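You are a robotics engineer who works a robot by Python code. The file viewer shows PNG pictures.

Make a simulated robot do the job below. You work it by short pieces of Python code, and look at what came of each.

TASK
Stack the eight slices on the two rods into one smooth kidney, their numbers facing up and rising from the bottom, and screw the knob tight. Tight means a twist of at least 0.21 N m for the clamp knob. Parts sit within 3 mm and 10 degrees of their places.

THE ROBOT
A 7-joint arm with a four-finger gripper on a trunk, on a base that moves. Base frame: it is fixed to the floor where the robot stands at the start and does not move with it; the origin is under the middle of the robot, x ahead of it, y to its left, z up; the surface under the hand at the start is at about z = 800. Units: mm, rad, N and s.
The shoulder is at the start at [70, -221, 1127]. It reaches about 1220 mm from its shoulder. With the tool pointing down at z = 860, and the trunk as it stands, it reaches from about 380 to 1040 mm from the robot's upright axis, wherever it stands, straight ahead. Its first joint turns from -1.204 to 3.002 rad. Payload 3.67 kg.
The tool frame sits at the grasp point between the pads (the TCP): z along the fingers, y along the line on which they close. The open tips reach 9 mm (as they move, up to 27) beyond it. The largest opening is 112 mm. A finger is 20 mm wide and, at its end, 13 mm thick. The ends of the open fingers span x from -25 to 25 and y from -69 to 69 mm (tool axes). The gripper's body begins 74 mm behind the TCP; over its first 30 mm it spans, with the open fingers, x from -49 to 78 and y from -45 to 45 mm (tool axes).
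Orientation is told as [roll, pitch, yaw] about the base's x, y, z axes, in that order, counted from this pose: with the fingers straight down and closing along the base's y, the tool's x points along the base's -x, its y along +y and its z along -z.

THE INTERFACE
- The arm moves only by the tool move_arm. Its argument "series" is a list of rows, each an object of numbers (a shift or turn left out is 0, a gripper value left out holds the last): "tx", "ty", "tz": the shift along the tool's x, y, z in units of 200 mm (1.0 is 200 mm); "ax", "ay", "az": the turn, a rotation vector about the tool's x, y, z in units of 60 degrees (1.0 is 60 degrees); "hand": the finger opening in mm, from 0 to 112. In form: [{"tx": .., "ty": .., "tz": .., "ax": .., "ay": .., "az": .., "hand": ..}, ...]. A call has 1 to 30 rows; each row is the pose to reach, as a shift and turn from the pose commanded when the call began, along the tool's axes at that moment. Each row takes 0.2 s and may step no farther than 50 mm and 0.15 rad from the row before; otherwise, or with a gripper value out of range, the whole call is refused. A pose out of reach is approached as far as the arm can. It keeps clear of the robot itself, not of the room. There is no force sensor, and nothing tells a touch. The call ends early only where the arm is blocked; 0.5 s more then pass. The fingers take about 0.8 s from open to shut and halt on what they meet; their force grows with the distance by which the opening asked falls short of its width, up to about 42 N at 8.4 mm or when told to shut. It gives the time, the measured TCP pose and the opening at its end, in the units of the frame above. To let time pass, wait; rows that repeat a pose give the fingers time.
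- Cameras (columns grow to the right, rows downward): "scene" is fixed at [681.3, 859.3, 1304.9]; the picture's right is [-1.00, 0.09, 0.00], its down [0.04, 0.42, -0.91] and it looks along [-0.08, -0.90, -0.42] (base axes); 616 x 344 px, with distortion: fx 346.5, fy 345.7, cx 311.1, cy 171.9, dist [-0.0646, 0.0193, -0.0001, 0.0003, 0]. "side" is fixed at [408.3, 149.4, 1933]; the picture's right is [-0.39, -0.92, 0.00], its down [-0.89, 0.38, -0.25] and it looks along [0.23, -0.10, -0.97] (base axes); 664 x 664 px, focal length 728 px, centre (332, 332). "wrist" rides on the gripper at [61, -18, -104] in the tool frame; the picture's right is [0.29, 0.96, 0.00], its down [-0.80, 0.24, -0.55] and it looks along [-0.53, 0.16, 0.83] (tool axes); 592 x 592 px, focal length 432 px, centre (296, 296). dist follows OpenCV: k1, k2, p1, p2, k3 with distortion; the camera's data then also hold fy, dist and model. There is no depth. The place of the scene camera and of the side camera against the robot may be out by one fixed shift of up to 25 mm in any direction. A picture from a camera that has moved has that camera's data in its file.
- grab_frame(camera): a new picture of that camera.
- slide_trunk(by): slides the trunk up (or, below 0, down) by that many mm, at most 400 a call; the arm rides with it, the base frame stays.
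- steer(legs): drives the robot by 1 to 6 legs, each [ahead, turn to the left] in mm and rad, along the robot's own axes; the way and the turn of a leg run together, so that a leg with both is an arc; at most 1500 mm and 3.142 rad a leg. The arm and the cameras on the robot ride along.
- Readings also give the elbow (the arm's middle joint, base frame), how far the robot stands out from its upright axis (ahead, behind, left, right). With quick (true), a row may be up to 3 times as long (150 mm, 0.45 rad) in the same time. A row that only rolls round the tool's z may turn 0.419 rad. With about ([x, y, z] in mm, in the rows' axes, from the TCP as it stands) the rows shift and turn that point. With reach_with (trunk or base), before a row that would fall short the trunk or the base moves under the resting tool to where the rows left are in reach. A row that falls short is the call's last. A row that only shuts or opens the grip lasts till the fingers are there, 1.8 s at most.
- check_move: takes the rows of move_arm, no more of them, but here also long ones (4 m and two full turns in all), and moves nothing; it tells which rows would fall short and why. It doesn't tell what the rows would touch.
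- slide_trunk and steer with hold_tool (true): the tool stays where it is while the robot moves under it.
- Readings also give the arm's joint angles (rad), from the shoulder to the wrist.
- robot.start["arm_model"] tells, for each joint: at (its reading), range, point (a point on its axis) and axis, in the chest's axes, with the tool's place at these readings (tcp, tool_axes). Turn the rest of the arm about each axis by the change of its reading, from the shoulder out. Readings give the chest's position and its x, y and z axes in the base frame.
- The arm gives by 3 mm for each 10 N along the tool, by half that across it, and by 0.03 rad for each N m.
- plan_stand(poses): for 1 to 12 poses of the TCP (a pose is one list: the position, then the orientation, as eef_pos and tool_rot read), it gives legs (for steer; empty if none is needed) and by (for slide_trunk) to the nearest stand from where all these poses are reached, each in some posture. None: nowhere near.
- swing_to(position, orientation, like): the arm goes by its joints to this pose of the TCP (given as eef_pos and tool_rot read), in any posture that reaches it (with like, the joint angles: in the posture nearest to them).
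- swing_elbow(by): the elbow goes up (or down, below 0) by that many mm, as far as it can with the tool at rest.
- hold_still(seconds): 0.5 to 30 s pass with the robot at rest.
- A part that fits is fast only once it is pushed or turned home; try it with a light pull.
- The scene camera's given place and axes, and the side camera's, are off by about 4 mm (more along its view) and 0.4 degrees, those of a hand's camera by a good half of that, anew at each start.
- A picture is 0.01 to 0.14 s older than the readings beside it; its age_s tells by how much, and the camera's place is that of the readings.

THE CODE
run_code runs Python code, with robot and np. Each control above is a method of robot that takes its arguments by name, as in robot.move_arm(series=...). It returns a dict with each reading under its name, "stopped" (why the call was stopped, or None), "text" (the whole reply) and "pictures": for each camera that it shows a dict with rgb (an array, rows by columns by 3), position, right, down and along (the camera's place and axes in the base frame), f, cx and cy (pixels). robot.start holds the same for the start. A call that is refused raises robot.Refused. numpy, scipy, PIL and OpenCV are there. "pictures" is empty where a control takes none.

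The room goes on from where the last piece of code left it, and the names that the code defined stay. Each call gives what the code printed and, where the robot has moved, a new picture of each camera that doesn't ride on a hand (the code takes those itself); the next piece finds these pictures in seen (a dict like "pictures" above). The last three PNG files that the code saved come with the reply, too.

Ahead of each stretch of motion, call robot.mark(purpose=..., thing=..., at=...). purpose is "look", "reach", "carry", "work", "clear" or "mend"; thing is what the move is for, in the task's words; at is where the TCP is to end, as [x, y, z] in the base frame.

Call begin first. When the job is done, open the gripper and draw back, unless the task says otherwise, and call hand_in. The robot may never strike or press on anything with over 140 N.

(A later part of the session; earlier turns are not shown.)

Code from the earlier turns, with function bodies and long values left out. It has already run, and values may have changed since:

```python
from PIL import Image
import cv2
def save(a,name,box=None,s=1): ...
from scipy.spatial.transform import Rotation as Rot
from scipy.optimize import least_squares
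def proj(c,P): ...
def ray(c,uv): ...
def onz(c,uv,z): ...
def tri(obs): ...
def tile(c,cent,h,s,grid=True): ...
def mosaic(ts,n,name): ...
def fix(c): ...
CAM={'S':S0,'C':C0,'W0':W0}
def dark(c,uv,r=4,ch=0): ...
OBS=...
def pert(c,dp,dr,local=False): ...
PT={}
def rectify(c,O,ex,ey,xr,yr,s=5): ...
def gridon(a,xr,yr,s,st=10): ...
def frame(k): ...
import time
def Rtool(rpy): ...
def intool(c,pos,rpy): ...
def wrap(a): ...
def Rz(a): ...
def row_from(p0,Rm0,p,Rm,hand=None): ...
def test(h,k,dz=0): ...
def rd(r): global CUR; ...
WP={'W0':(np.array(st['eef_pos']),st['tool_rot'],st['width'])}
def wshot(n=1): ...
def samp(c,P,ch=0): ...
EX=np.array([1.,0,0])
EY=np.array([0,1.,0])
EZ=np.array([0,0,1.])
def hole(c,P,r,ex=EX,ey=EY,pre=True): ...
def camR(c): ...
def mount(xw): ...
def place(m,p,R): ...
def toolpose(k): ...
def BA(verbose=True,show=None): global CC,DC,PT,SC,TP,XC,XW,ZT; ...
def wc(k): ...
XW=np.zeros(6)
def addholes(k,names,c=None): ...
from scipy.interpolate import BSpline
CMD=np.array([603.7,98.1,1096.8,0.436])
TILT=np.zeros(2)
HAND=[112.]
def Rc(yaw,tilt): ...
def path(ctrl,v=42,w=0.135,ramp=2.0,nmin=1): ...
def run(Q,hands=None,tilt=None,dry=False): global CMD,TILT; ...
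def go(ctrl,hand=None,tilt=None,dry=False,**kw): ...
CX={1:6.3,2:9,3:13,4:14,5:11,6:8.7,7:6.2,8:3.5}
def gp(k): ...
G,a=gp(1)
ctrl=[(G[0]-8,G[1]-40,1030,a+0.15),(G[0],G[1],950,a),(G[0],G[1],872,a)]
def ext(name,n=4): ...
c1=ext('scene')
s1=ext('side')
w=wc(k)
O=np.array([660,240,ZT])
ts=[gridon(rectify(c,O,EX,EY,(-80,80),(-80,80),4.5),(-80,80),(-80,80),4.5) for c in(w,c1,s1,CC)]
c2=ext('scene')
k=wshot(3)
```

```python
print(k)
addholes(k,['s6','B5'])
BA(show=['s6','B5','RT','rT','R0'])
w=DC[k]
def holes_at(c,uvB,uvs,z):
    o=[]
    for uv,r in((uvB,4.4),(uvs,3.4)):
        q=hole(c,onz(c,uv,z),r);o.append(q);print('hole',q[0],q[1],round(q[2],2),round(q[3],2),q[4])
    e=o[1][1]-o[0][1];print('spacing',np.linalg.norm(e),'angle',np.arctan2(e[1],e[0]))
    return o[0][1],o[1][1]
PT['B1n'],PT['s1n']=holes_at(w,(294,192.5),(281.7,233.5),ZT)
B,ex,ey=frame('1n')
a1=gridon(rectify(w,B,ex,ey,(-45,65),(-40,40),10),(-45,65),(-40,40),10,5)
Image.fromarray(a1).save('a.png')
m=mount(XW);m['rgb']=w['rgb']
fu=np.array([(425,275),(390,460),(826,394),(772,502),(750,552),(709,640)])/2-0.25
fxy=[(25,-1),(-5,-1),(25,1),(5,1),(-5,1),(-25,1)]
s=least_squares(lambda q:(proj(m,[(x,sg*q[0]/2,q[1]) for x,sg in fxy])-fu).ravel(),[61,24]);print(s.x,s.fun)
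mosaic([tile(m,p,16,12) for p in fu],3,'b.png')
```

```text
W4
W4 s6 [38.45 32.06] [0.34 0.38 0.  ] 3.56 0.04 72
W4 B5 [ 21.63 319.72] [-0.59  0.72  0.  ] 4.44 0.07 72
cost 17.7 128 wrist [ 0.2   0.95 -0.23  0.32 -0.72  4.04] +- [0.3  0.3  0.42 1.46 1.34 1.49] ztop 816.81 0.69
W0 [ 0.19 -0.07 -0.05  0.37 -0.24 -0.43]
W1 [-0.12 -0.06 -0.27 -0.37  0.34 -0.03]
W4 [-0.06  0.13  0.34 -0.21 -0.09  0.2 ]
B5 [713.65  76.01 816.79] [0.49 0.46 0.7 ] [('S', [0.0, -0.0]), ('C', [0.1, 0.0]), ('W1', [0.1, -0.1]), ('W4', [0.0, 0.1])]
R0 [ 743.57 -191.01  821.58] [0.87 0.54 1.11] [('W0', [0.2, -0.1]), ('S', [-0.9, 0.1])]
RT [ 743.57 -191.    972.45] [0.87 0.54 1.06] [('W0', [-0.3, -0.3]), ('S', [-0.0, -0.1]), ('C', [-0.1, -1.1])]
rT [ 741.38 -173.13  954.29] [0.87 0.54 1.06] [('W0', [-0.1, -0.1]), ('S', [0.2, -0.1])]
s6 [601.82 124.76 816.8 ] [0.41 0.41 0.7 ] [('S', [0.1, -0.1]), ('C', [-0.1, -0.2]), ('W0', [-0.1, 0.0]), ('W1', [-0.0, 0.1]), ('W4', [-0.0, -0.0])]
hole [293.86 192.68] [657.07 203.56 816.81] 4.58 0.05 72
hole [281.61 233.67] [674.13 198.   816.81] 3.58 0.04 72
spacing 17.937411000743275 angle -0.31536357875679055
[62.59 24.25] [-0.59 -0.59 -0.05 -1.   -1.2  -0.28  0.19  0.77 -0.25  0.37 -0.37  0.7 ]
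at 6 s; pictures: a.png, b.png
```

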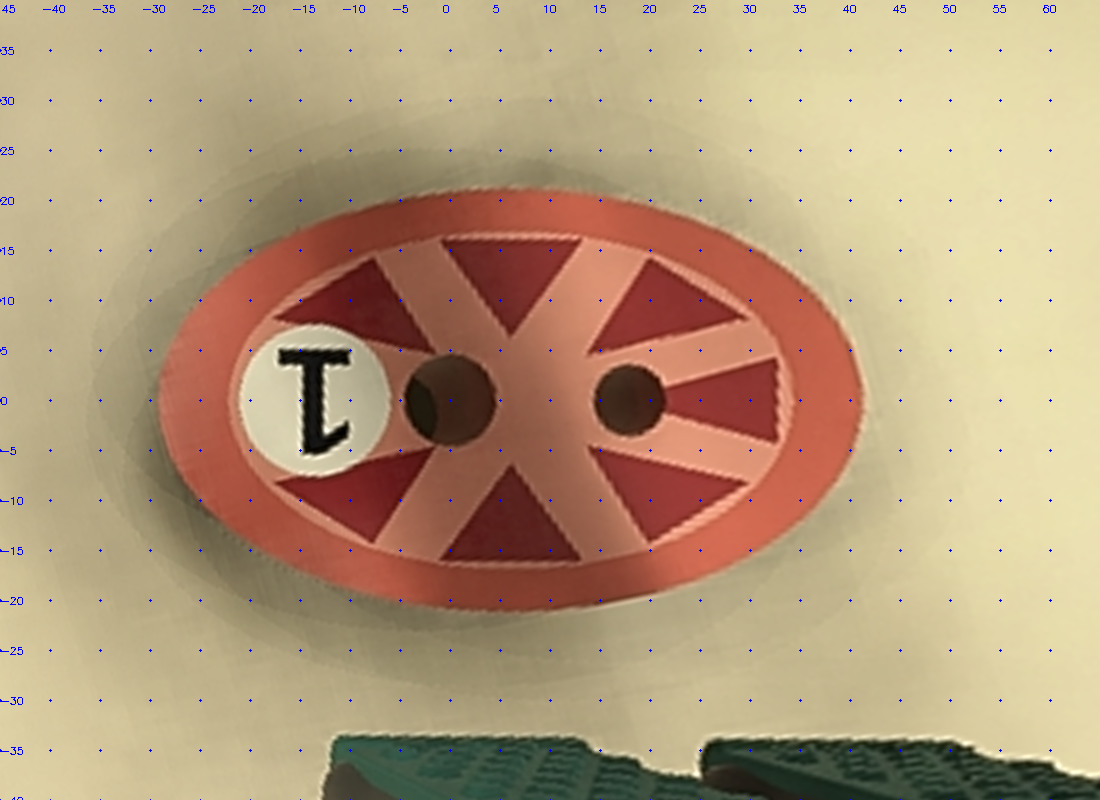

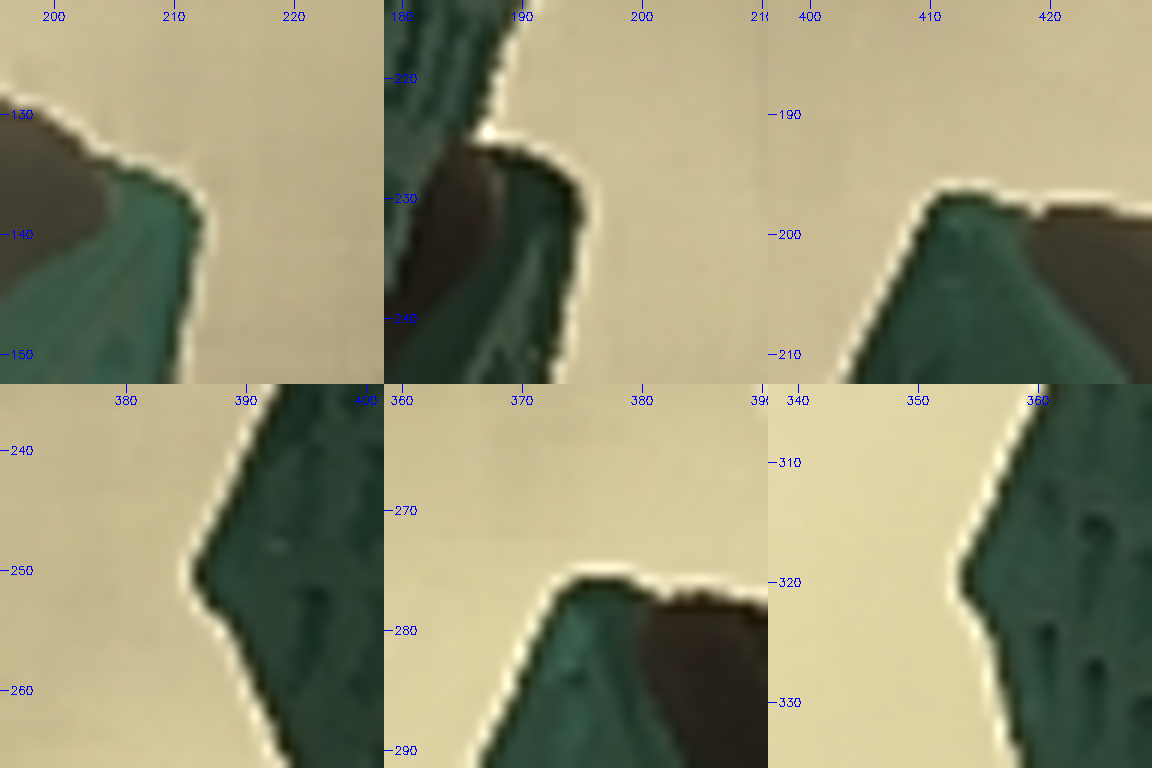

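```python
def errv():
    return np.r_[np.array(CUR['eef_pos'])-CMD[:3],wrap(CUR['tool_rot'][2]-CMD[3])]
def grip(h): return run([CMD.copy()],[h])
CX['1n']=6.1
G,a=gp('1n');e=errv()
robot.mark(purpose='reach',thing='slice 1',at=[float(G[0]),float(G[1]),835.])
T=np.array([G[0],G[1],835.3,a])-e*np.array([.7,.7,1,.7])
Q=path([T+[0,0,15,0],T],v=25)
run(np.vstack([Q,T]),[None]*len(Q)+[35])
k=wshot(3);save(CAM[k]['rgb'],'w.png',s=2)
w=wc(k);holes_at(w,proj(w,PT['B1n'])[0],proj(w,PT['s1n'])[0],ZT)
```

```text
t 7.9 pos [662.9, 204.4, 835.6] rot [-0.004, 0.0, -0.314] w 41.2 q [ 2.38 -0.18  0.12  1.92  0.11 -0.45  0.86] stopped None
  err [-0.25  2.52 -0.6 ] 0.0035 rows 4
hole [297.57 231.22] [657.11 206.33 816.81] 4.6 0.07 71
hole [281.79 278.82] [674.29 200.68 816.81] 3.61 0.04 72
spacing 18.088164676887356 angle -0.31761216842815865
at 8 s; pictures: scene, side, w.png
```

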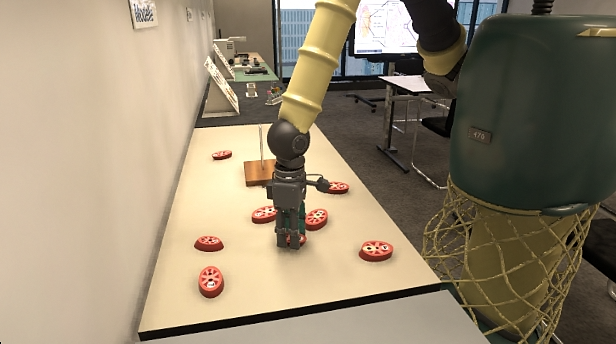

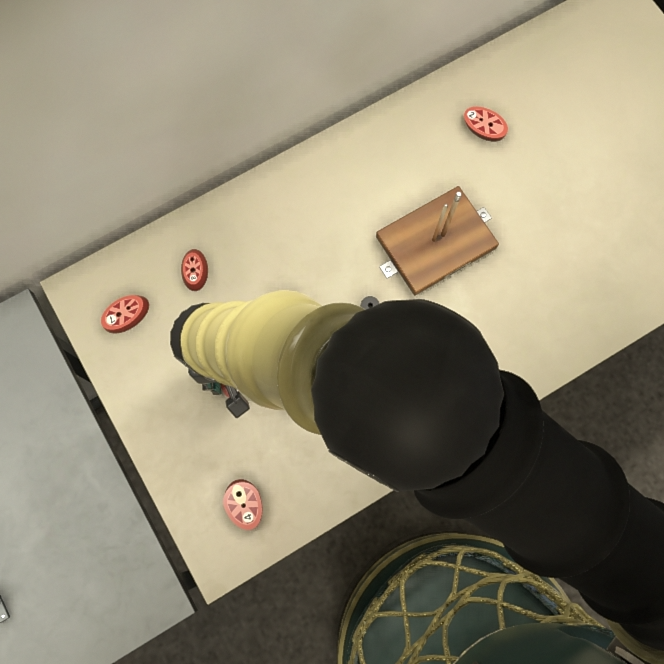

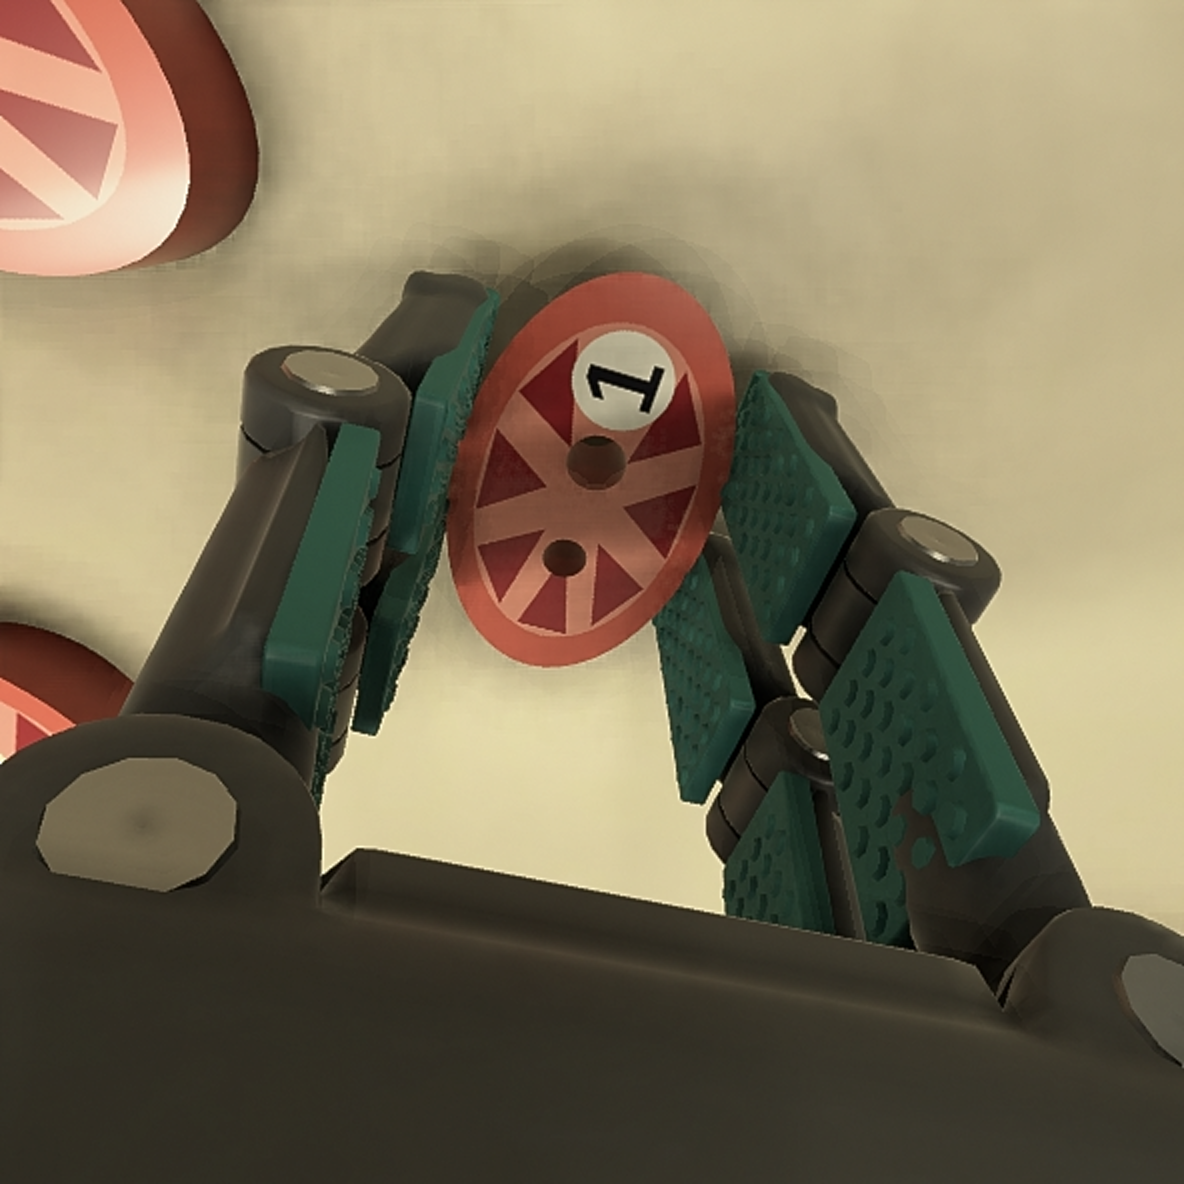

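```python
def inhand_at_grasp(k,uvB,uvs,ztop):
    w=wc(k);p,R=toolpose(k);Bw,sw=holes_at(w,uvB,uvs,ztop)
    return dict(B=R.T@(Bw-p),s=R.T@(sw-p),n=R.T@EZ,k=k)
H=inhand_at_grasp(k,(297.6,231.2),(281.8,278.8),ZT);print(H)
YS=np.radians(97.4);U=np.array([np.cos(YS),np.sin(YS),0])
F=PT['RT']+U*H['B'][0]
L=F+U*56
robot.mark(purpose='carry',thing='slice 1',at=[float(F[0]),float(F[1]),900.])
c0=CMD.copy()
ctrl=[c0+[0,0,70,0.1],(690,110,1000,0.55),(720,-30,1030,1.35),(L[0],L[1],1020,YS)]
go(ctrl,dry=True);go(ctrl)
k=wshot(4);save(CAM[k]['rgb'],'w.png',s=2);print(intool(CAM[k],*WP[k][:2])['position'])
```

```text
hole [297.57 231.22] [657.11 206.33 816.81] 4.6 0.07 71
hole [281.79 278.82] [674.29 200.68 816.81] 3.61 0.04 72
spacing 18.088164914171408 angle -0.31761217481673726
{'B': array([ 6.11,  0.09, 18.79]), 's': array([-11.98,   0.05,  18.8 ]), 'n': array([-0., -0., -1.]), 'k': 'W5'}
18 every row is in reach
t 12.8 pos [736.2, -128.0, 1020.9] rot [-0.003, 0.001, 1.699] w 41.2 q [ 2.84  0.68  0.03  2.03 -0.85 -0.95 -0.89] stopped None
  err [0.63 1.41 0.9 ] -0.001 rows 18
[  60.44  -17.84 -103.39]
at 13 s; pictures: scene, side, w.png
```

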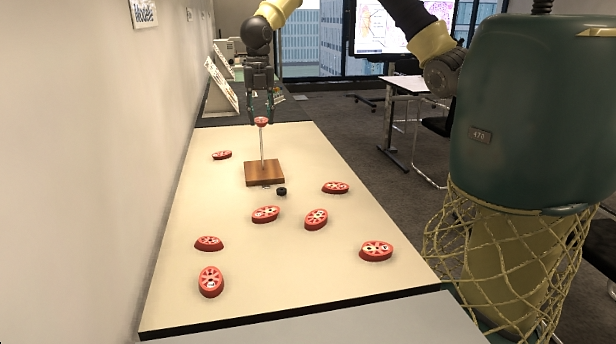

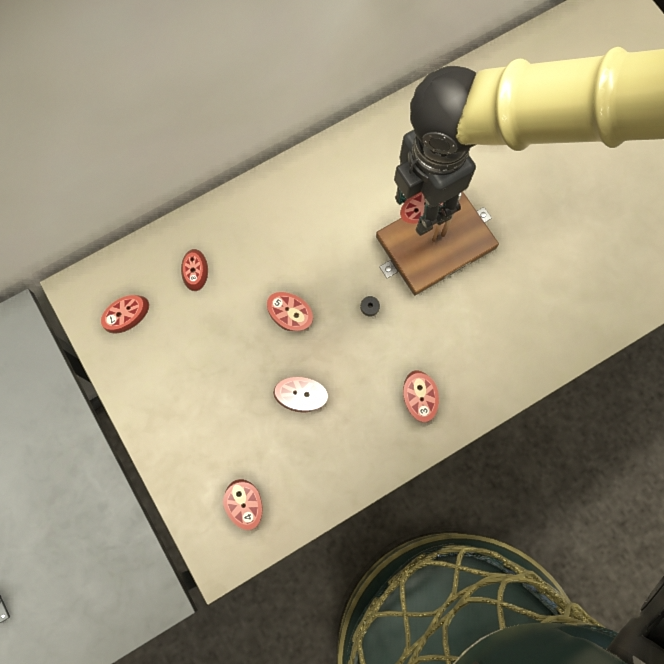

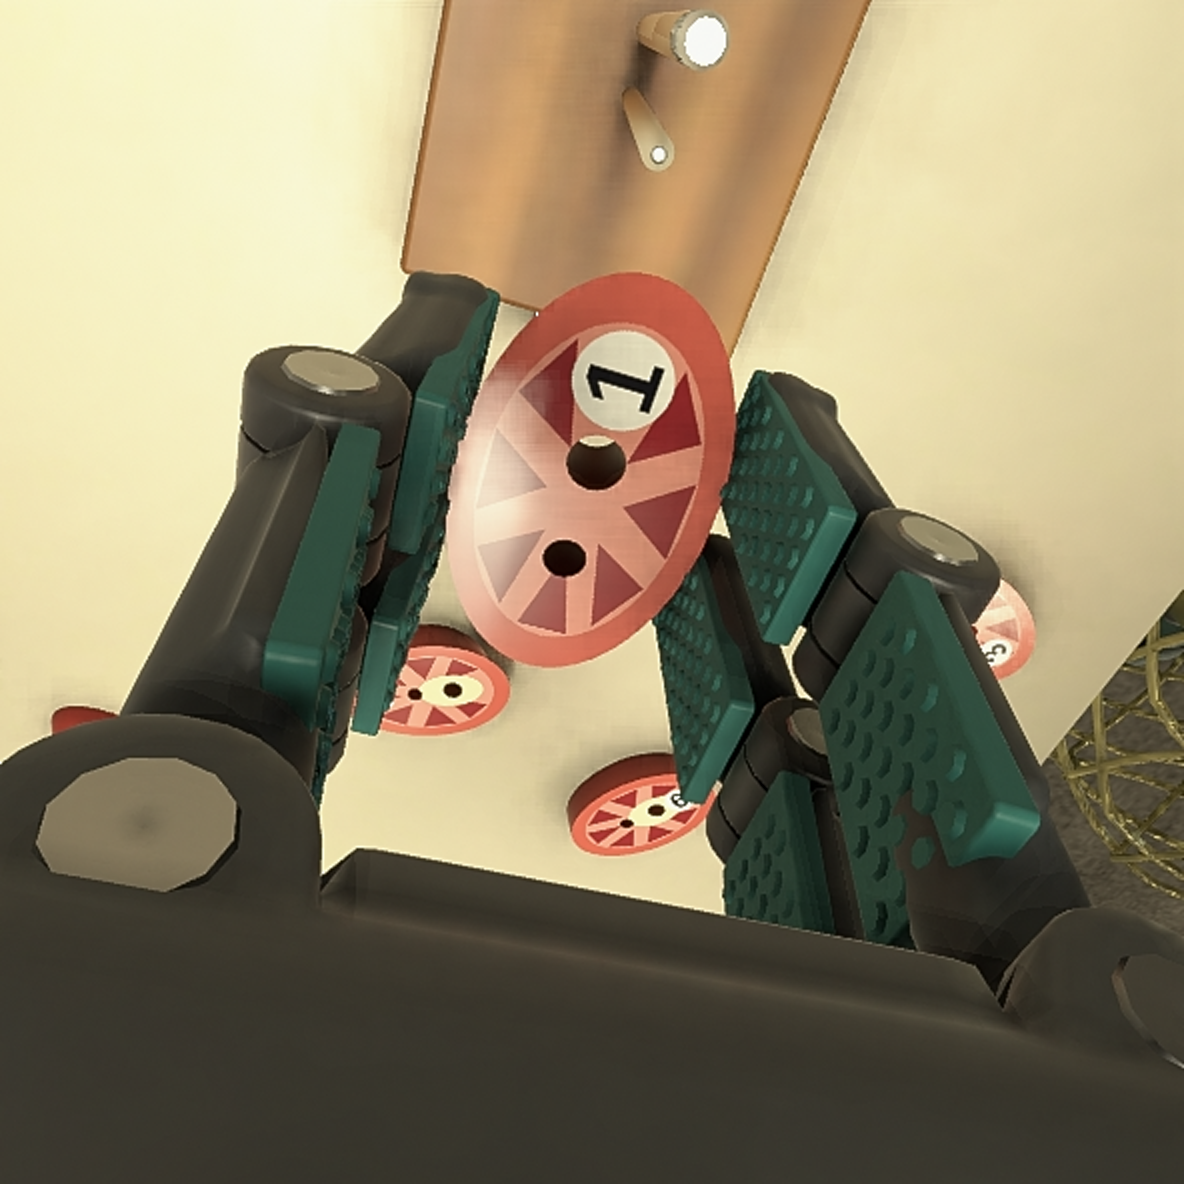

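```python
w=wc(k);print(k,proj(w,[PT[n] for n in('RT','rT','R0','r0','c2')]))
mosaic([tile(w,(340,22),26,16),tile(w,(322,64),26,16)],2,'a.png')
ts=[gridon(rectify(w,PT[n],EX,EY,(-10,10),(-10,10),36),(-10,10),(-10,10),36,1) for n in('RT','rT')]
mosaic(ts,2,'b.png')
mosaic([tile(w,(202,134),16,20),tile(w,(298,231),16,20)],2,'c.png')
```

```text
W6 [[354.64  20.54]
 [330.49  76.9 ]
 [325.81  15.04]
 [316.16  48.64]
 [201.85 136.66]]
at 13 s; pictures: a.png, b.png, c.png
```

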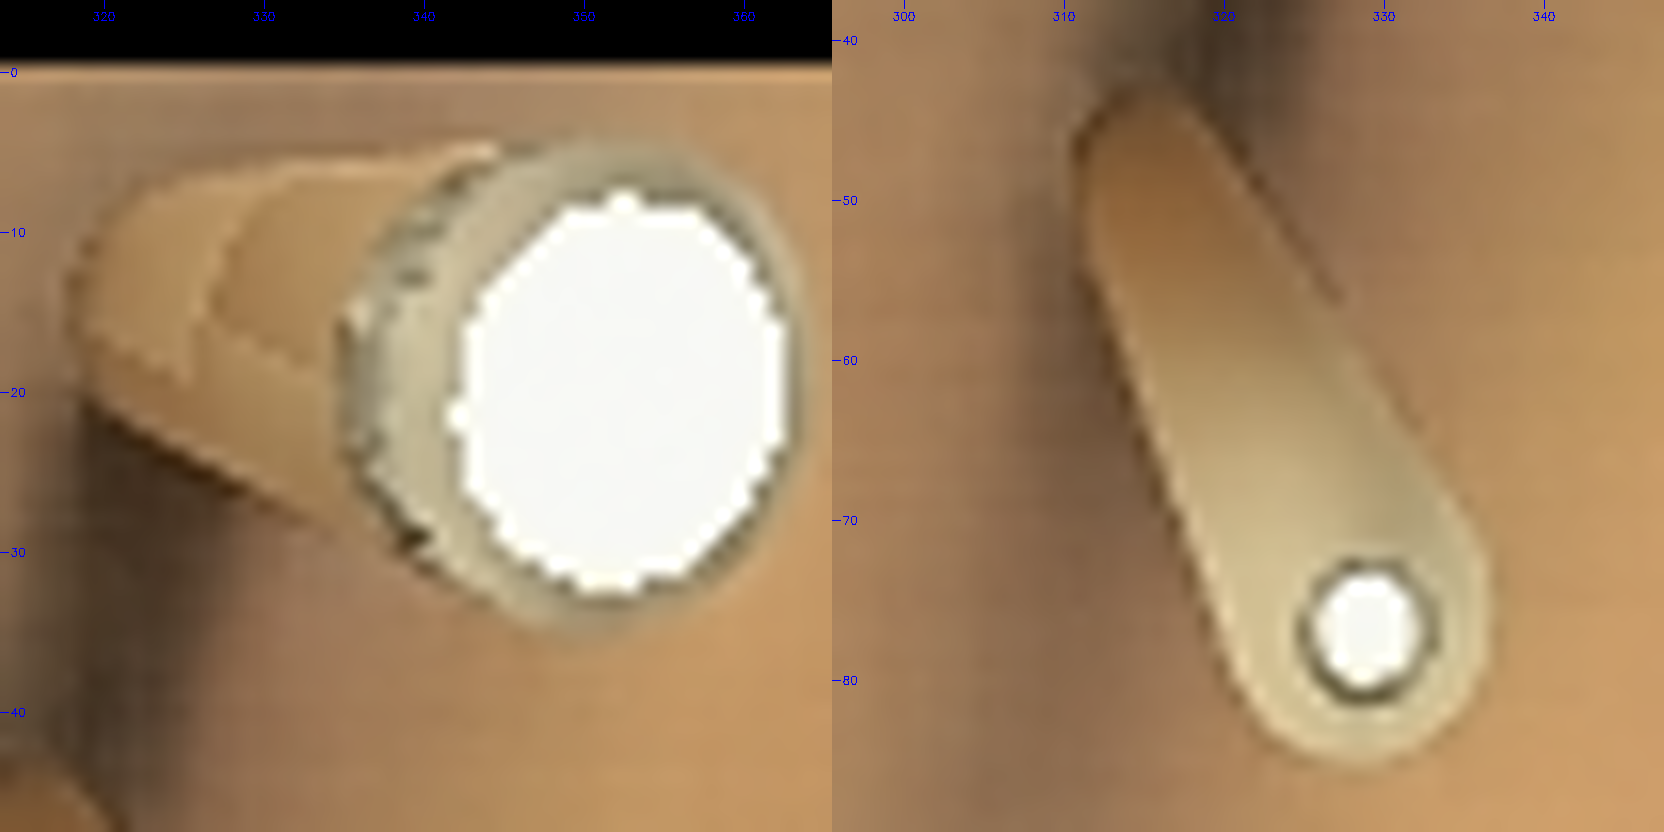

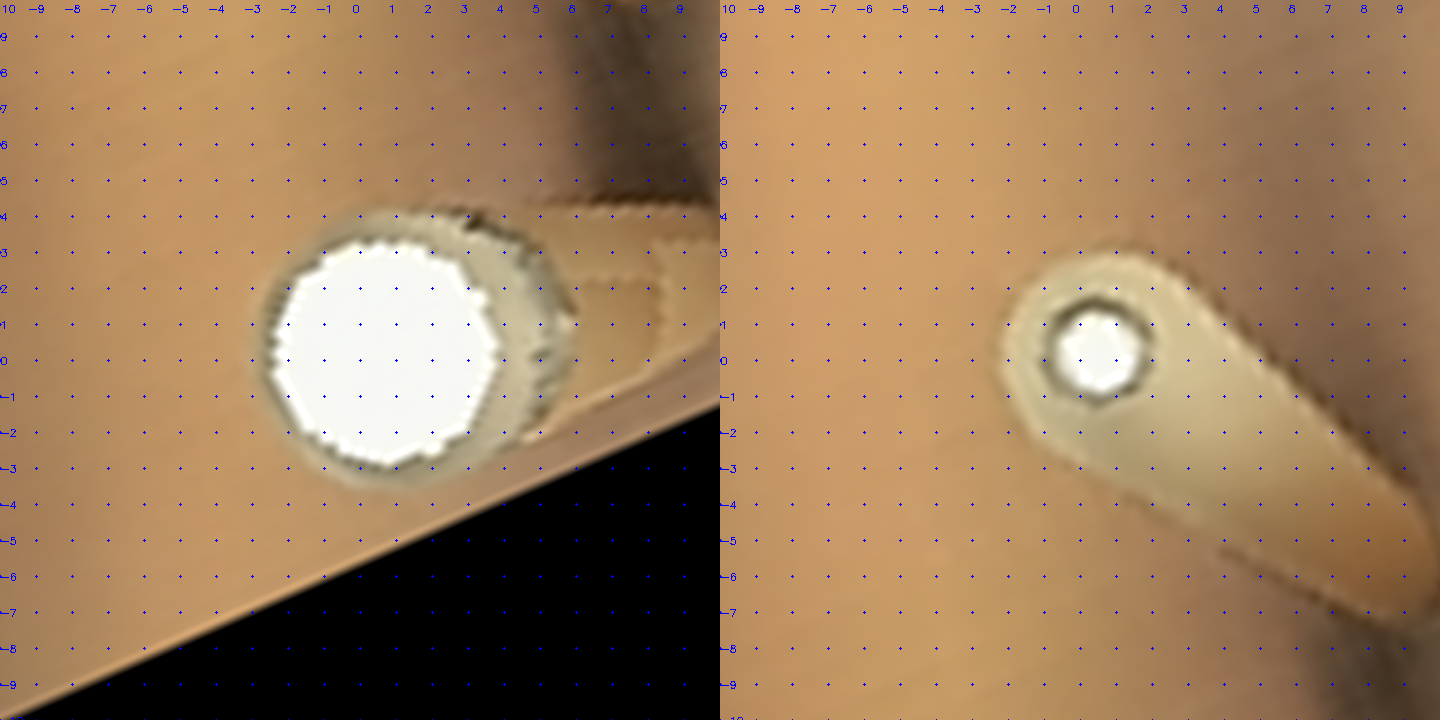

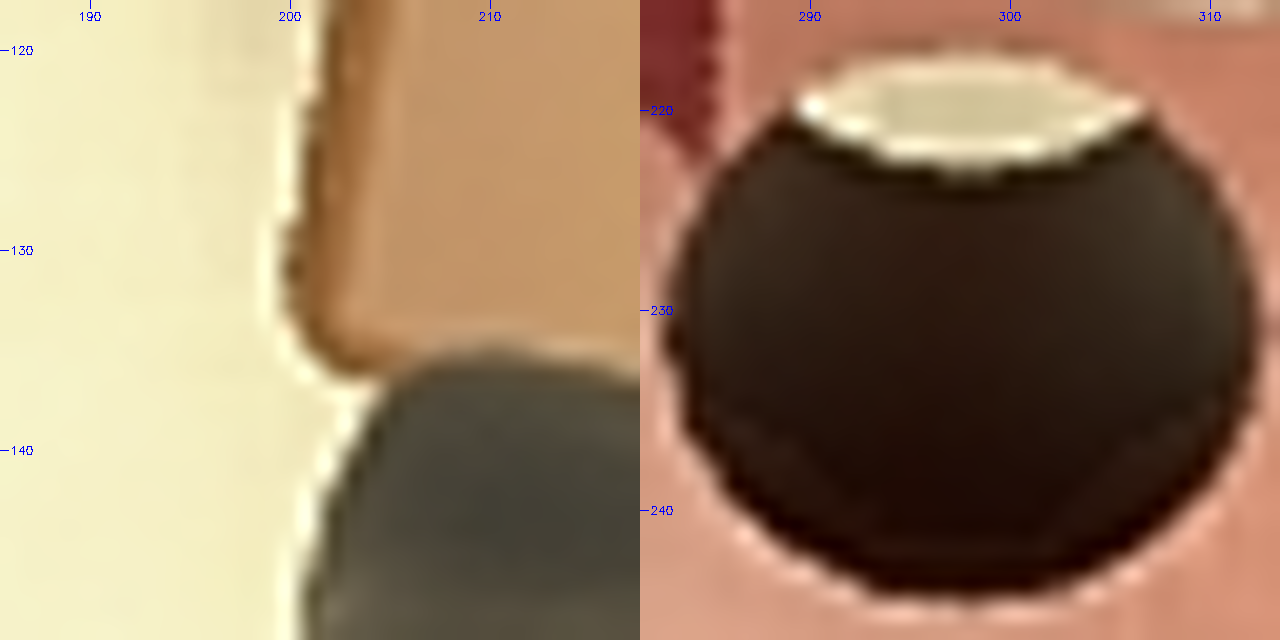

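```python
def bright(c,P,r,thr=215):
    s=20;a=rectify(c,P,EX,EY,(-r,r),(-r,r),s)[:,:,2].astype(float)
    m=(a>thr).astype(np.uint8);n,l,stt,ce=cv2.connectedComponentsWithStats(m);i=1+np.argmax(stt[1:,4])
    Q=np.array(P)+[ce[i][0]/s-r,r-ce[i][1]/s,0];return proj(c,Q)[0],Q,np.sqrt(stt[i,4]/np.pi)/s
for n,r in(('RT',6),('rT',4)):
    uv,Q,rr=bright(w,PT[n],r);print(n,uv,Q,rr);OBS.append((k,n,uv,0.25))
addholes(k,['B5','s5','B6','s6'])
BA(show=['RT','rT','R0','r0','B5','s6','K','B3'])
e=PT['rT']-PT['RT'];YS=np.arctan2(e[1],e[0]);print(np.degrees(YS))
def holes_in_hand(k,H):
    m=mount(XW);m['rgb']=CAM[k]['rgb'];n=H['n'];ex=np.cross(EY,-n);ex/=np.linalg.norm(ex);ey=np.cross(-n,ex)
    out=[]
    for nm,r in(('B',4.6),('s',3.6)):
        q=hole(m,H[nm],r,ex,ey,pre=False);out.append(q[1]);print('  in hand',nm,q[0],q[1],round(q[2],2),round(q[3],2),q[4])
    return out
H['B'],H['s']=holes_in_hand(k,H)
def target(H,z):
    e=H['s']-H['B'];dy=np.arctan2(e[1],-e[0])   # slice direction relative to the tool's yaw
    yaw=YS+dy*(1 if (Rtool([0,0,0])@np.array([-1,0.1,0]))[1]<0 else -1)
    Bb=H['B']-17*H['n'];p=PT['RT']-Rtool([0,0,yaw])@Bb
    return np.array([p[0],p[1],z,yaw])
T=target(H,972.5+35.8+5);print(T)
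e=errv();go([T-e*np.array([.5,.5,0,.5])],tilt=[0.002,-0.0005],v=30)
k=wshot(4);save(CAM[k]['rgb'],'w.png',s=2)
p,R=toolpose(k);print('bottom of big hole - tip',p+R@(H['B']-17*H['n'])-PT['RT'],'small',p+R@(H['s']-17*H['n'])-PT['rT'])
```

```text
RT [352.26  20.27] [ 744.25 -190.78  972.45] 2.981409661834877
rT [328.93  76.78] [ 741.91 -172.94  954.29] 0.9665606633571562
W6 B5 [225.92 344.66] [1.61 0.35 0.  ] 4.31 0.11 72
W6 s5 [207.01 346.77] [1.52 0.41 0.  ] 3.32 0.12 72
W6 B6 [327.71 404.78] [1.79 0.38 0.  ] 4.22 0.13 72
W6 s6 [312.92 411.37] [1.64 0.4  0.  ] 3.2 0.15 72
cost 20.4 140 wrist [ 0.18  0.82 -0.09 -0.62  0.62  3.38] +- [0.28 0.28 0.4  1.19 1.07 1.34] ztop 816.75 0.62
W0 [ 0.33 -0.14 -0.08  0.15 -0.43 -0.92]
W1 [ 0.03 -0.11 -0.23 -0.6   0.2  -0.36]
W4 [-0.03  0.36  0.38 -0.19 -0.18  0.22]
W6 [-0.32 -0.08 -0.02 -0.28  0.57  1.03]
B3 [533.91 -52.52 816.75] [0.4  0.39 0.63] [('S', [0.0, 0.0]), ('C', [-0.2, -0.1]), ('W0', [0.0, -0.0])]
B5 [713.99  76.39 816.73] [0.33 0.34 0.62] [('S', [0.0, -0.0]), ('C', [0.1, 0.0]), ('W1', [0.0, -0.1]), ('W4', [0.0, 0.1]), ('W6', [0.1, 0.0])]
K [683.16 -36.41 818.11] [0.45 0.39 0.92] [('W0', [0.0, 0.1]), ('S', [-0.0, 0.1]), ('C', [-0.2, 0.1]), ('W1', [-0.1, -0.1])]
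R0 [ 743.95 -190.77  821.7 ] [0.44 0.36 0.95] [('W0', [0.1, -0.2]), ('S', [-0.8, 0.2])]
RT [ 743.94 -190.77  972.44] [0.44 0.36 0.8 ] [('W0', [-0.2, -0.3]), ('S', [-0.0, -0.1]), ('C', [-0.0, -1.1]), ('W6', [0.0, -0.0])]
r0 [ 741.56 -172.94  821.77] [0.43 0.35 0.97] [('W0', [-0.0, -0.1]), ('S', [-0.4, 0.3]), ('C', [-0.1, 0.6])]
rT [ 741.56 -172.94  954.47] [0.42 0.35 0.71] [('W0', [-0.2, -0.1]), ('S', [0.3, -0.0]), ('W6', [-0.0, 0.0])]
s6 [602.08 125.05 816.76] [0.34 0.36 0.62] [('S', [0.1, -0.1]), ('C', [-0.1, -0.2]), ('W0', [-0.1, 0.0]), ('W1', [-0.0, 0.1]), ('W4', [0.0, -0.1]), ('W6', [-0.0, -0.0])]
97.62157407249636
  in hand B [297.68 231.4 ] [ 6.02  0.19 18.79] 4.58 0.24 63
  in hand s [281.78 278.82] [-12.01   0.12  18.8 ] 3.58 0.04 72
[ 743.37 -184.77 1013.3     1.71]
t 14.0 pos [742.9, -183.1, 1013.7] rot [-0.002, -0.002, 1.705] w 41.2 q [ 2.9   0.75 -0.07  2.02 -0.89 -0.97 -0.96] stopped None
  err [-0.15  2.37  0.4 ] -0.0034 rows 4
bottom of big hole - tip [-0.43  1.74  5.45] small [-0.4   1.79 23.46]
at 14 s; pictures: scene, side, w.png
```

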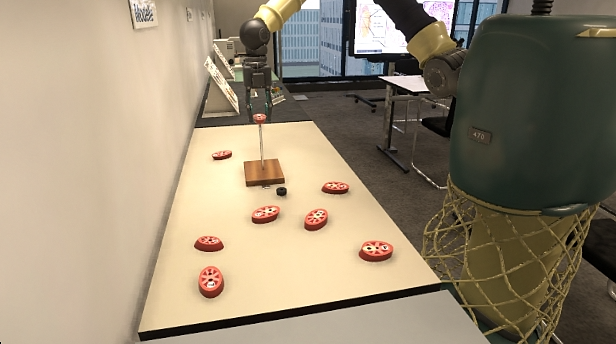

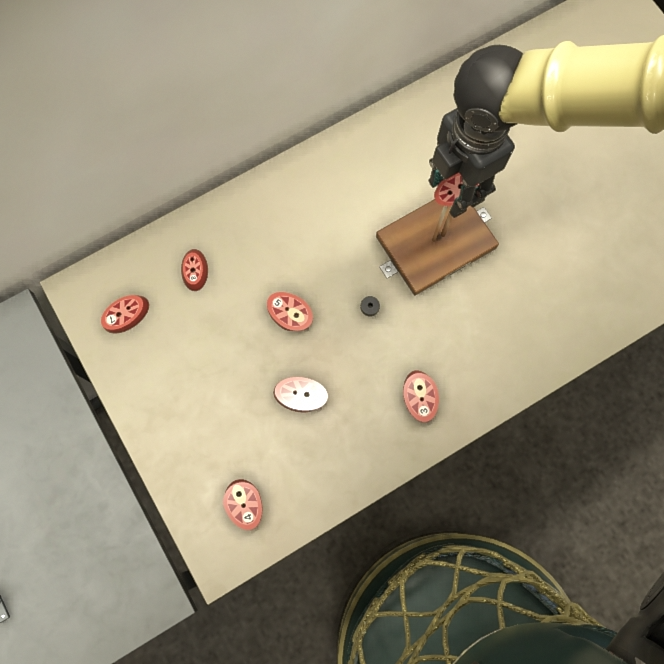

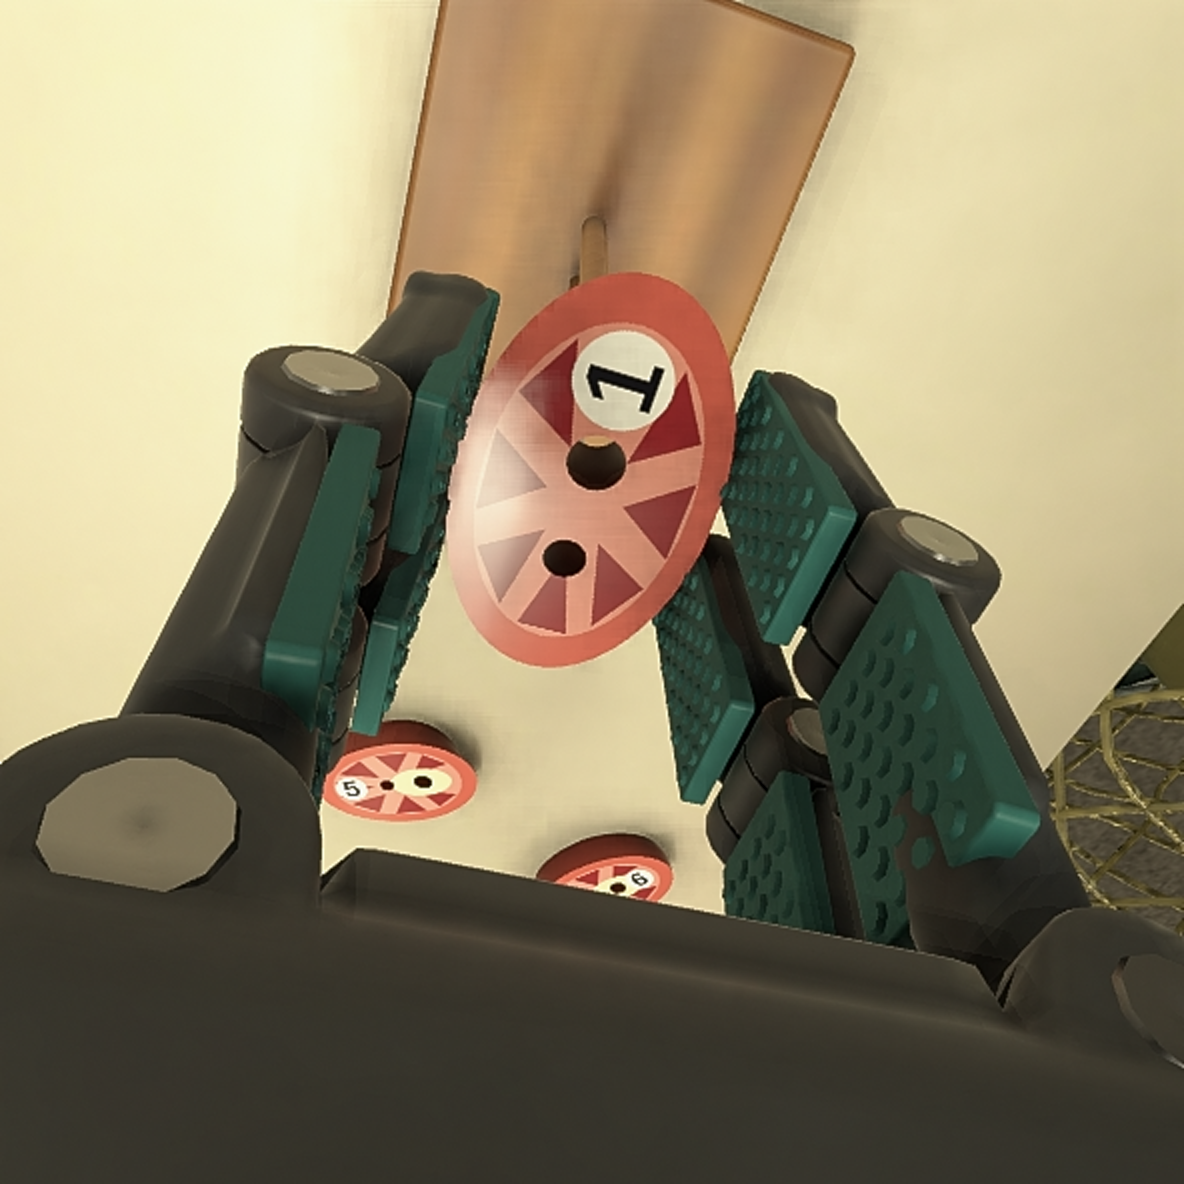

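```python
w=wc(k);print(k,proj(w,[PT[n] for n in('R0','c4','B5','s5')]))
ts=[gridon(rectify(c,PT['R0'],EX,EY,(-15,15),(-15,15),16),(-15,15),(-15,15),16,2) for c in(w,DC['W6'],DC['W0'])]
ts+=[gridon(rectify(c,PT['c4'],EX,EY,(-15,15),(-15,15),16),(-15,15),(-15,15),16,2) for c in(w,DC['W6'],DC['W0'])]
mosaic(ts,3,'a.png')
addholes(k,['B5','s5'])
V=np.array([-np.sin(YS),np.cos(YS),0]);U=np.array([np.cos(YS),np.sin(YS),0])
def edgepts(c,A,Bp,nrm,z=820.5,n=12):
    out=[]
    for t in np.linspace(0,1,n):
        P=PT['R0']*[1,1,0]+[0,0,z]+(A[0]*(1-t)+Bp[0]*t)*U+(A[1]*(1-t)+Bp[1]*t)*V
        nn=nrm[0]*U+nrm[1]*V;rr=np.linspace(-5,5,101);g=samp(c,P+rr[:,None]*nn,2)
        m=(g[:25].mean()+g[-25:].mean())/2;j=np.where((g[:-1]<m)&(g[1:]>=m))[0]
        if len(j): j=j[-1];Q=P+nn*(rr[j]+0.1*(m-g[j])/(g[j+1]-g[j]));out.append(Q)
    return np.array(out)
def rel(Q): return np.c_[(Q-PT['R0'])@U,(Q-PT['R0'])@V]
print(rel(np.array([PT[n] for n in('c1','c2','c3','c4')])))
for nm,c,segs in(('W7',w,[((-60,60),(10,60),(0,1)),((-55,-60),(20,-60),(0,-1)),((-70,30),(-70,55),(-1,0))]),('W6',DC['W6'],[((5,60),(75,60),(0,1)),((10,-60),(80,-60),(0,-1))]),('W0',DC['W0'],[((-60,-60),(-35,-60),(0,-1)),((30,-60),(80,-60),(0,-1)),((-70,20),(-70,55),(-1,0))])):
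    for s_ in segs:
        q=rel(edgepts(c,*s_));print(nm,s_,q[:,1 if s_[2][1] else 0])
```

```text
W7 [[297.3  112.48]
 [430.47  23.19]
 [211.84 389.84]
 [193.92 391.53]]
W7 B5 [211.03 390.54] [0.42 1.26 0.  ] 4.27 0.15 72
W7 s5 [193.13 392.23] [0.42 1.26 0.  ] 3.27 0.11 72
[[-68.56 -58.62]
 [ 89.27 -58.79]
 [ 89.23  60.84]
 [-68.69  59.76]]
W7 ((-60, 60), (10, 60), (0, 1)) [59.35 59.25 59.53 59.32 59.41 59.31 59.27 59.23 59.23 59.33 59.51 59.31]
W7 ((-55, -60), (20, -60), (0, -1)) [-61.84 -60.5  -59.73 -59.75 -59.92 -59.9  -59.9  -59.92 -59.93 -59.92 -60.02 -60.1 ]
W7 ((-70, 30), (-70, 55), (-1, 0)) [-68.58 -68.5  -68.59 -68.64 -68.5  -68.59 -68.6  -68.53 -68.62 -68.43 -68.56 -68.57]
W6 ((5, 60), (75, 60), (0, 1)) [59.85 59.57 59.74 59.69 59.73 59.63 59.66 59.45 59.67 59.58 59.3  59.56]
W6 ((10, -60), (80, -60), (0, -1)) [-59.77 -59.7  -59.71 -59.78 -59.71 -59.79 -59.89 -60.03 -59.68 -59.81 -60.   -59.7 ]
W0 ((-60, -60), (-35, -60), (0, -1)) [-59.15 -58.92 -59.4  -59.31 -59.09 -59.13 -59.37 -59.29 -58.98 -59.58 -59.29 -59.19]
W0 ((30, -60), (80, -60), (0, -1)) [-59.41 -59.65 -59.36 -59.68 -59.27 -59.61 -59.19 -59.61 -59.16 -59.61 -59.17 -59.54]
W0 ((-70, 20), (-70, 55), (-1, 0)) [-68.85 -69.89 -69.72 -69.65 -69.59 -69.51 -69.43 -69.44 -69.35 -69.33 -69.68 -69.67]
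at 14 s; pictures: a.png
```

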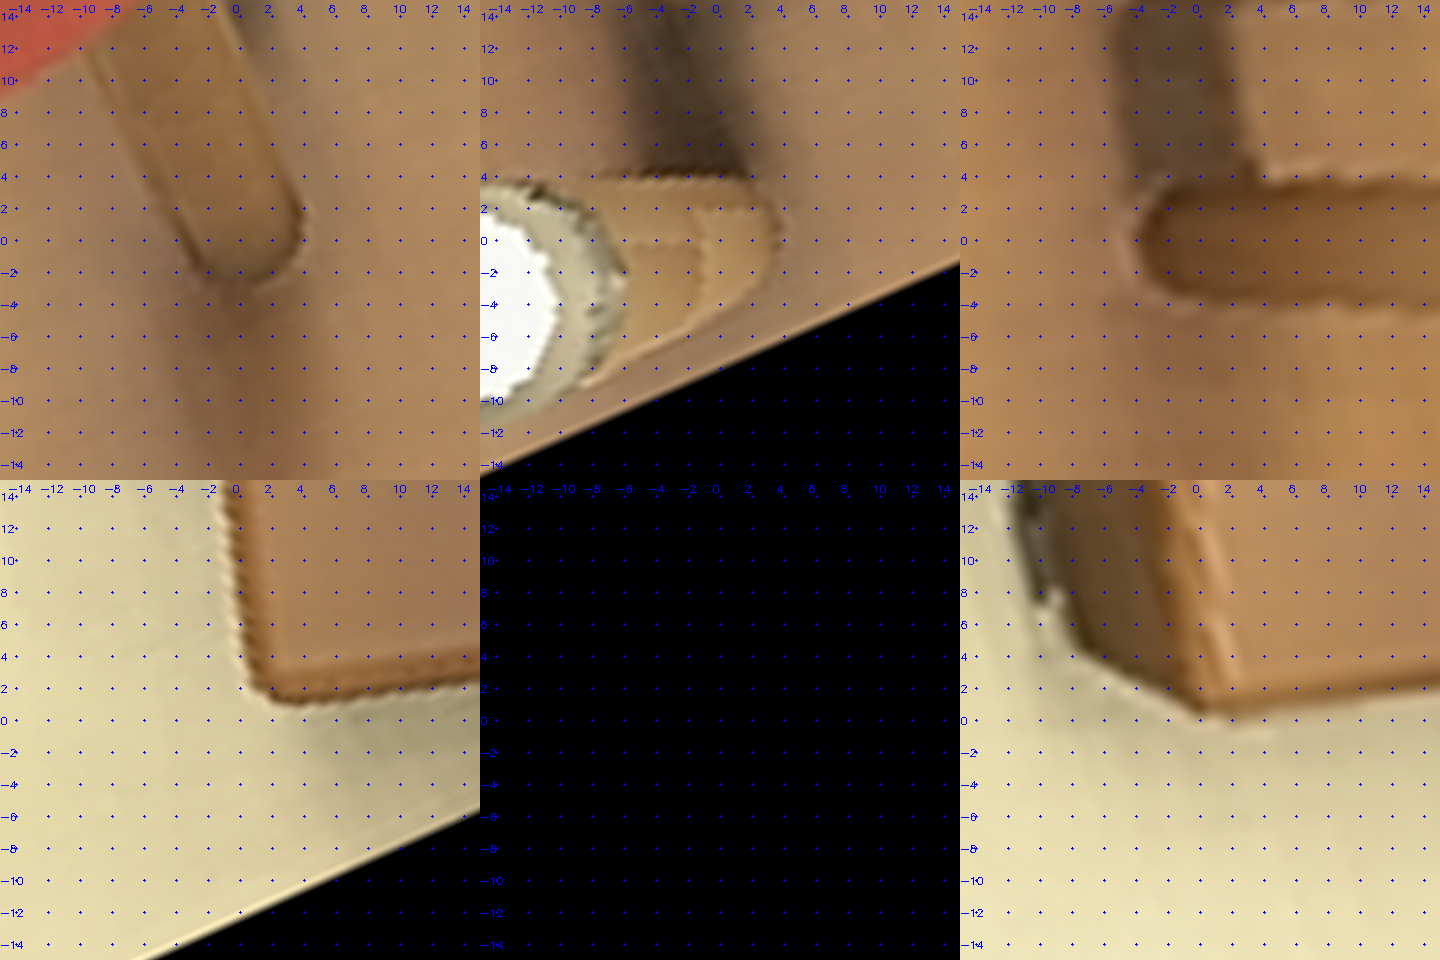

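```python
T=CMD+[0.55,-1.1,0,0.002]
run([T+[0,0,-2.5,0],T+[0,0,-5,0],T+[0,0,-8,0],T+[0,0,-12,0]])
k=wshot(3);w=wc(k);mosaic([tile(w,(296,220),140,4)],1,'w.png')
def report(k,H):
    p,R=toolpose(k);print('big',p+R@(H['B']-17*H['n'])-PT['RT'],'small',p+R@(H['s']-17*H['n'])-PT['rT']);holes_in_hand(k,H)
report(k,H)
```

```text
t 15.0 pos [745.0, -185.1, 1000.7] rot [-0.001, -0.001, 1.708] w 41.2 q [ 2.88  0.75 -0.07  2.02 -0.9  -0.95 -0.96] stopped None
  err [ 1.4   1.47 -0.6 ] -0.0024 rows 4
big [ 1.63 -0.3  -7.54] small [ 1.64 -0.26 10.44]
  in hand B [297.68 231.32] [ 6.05  0.19 18.79] 4.59 0.03 72
  in hand s [281.78 278.84] [-12.02   0.12  18.8 ] 3.58 0.04 72
at 15 s; pictures: scene, side, w.png
```

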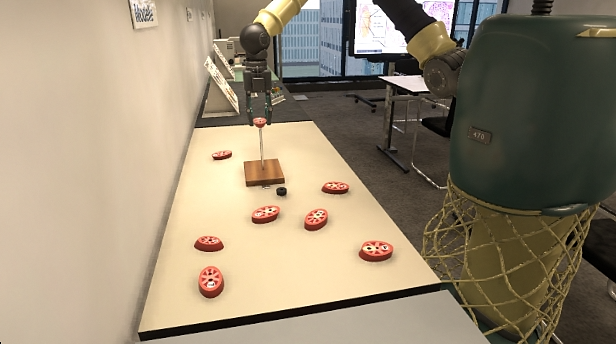

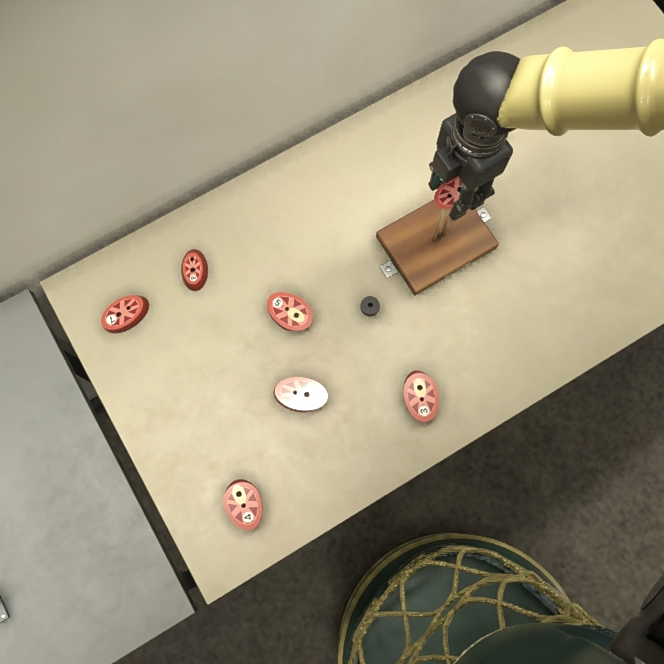

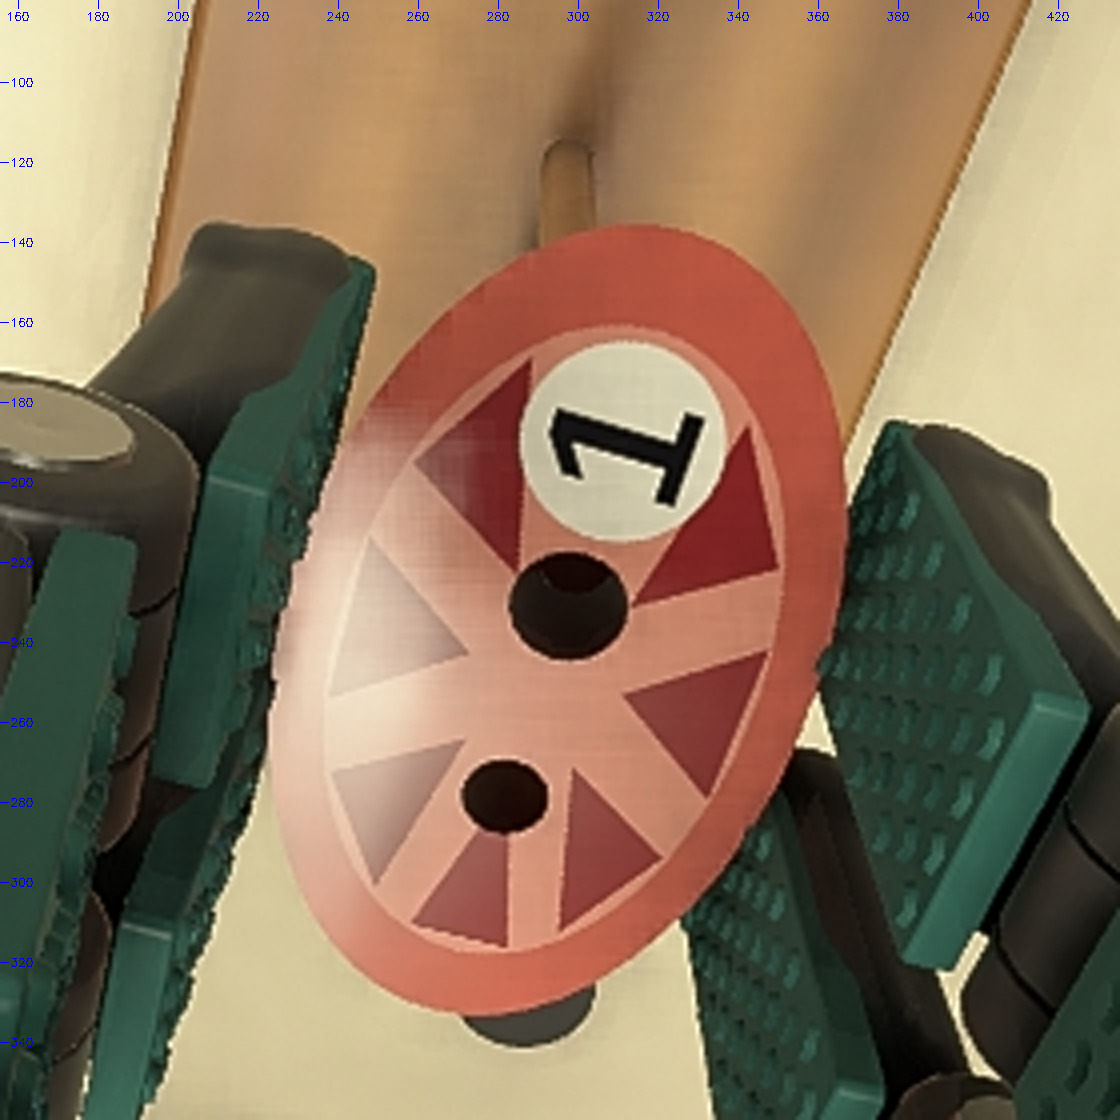

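```python
T=CMD+[-0.3,0,0,0]
zs=[994,987,978,962,942,922,909,903.5]
run([[T[0],T[1],z,T[3]] for z in zs])
k=wshot(3);w=wc(k);save(w['rgb'],'w.png',s=2);p,R=toolpose(k);print(p+R@H['B']-PT['RT'])
```

```text
t 16.9 pos [745.7, -185.4, 903.0] rot [-0.001, -0.001, 1.708] w 41.2 q [ 2.72  0.76 -0.08  2.04 -1.01 -0.78 -0.89] stopped None
  err [ 2.4   1.17 -0.5 ] -0.0024 rows 8
[  2.38  -0.58 -88.25]
at 17 s; pictures: scene, side, w.png
```

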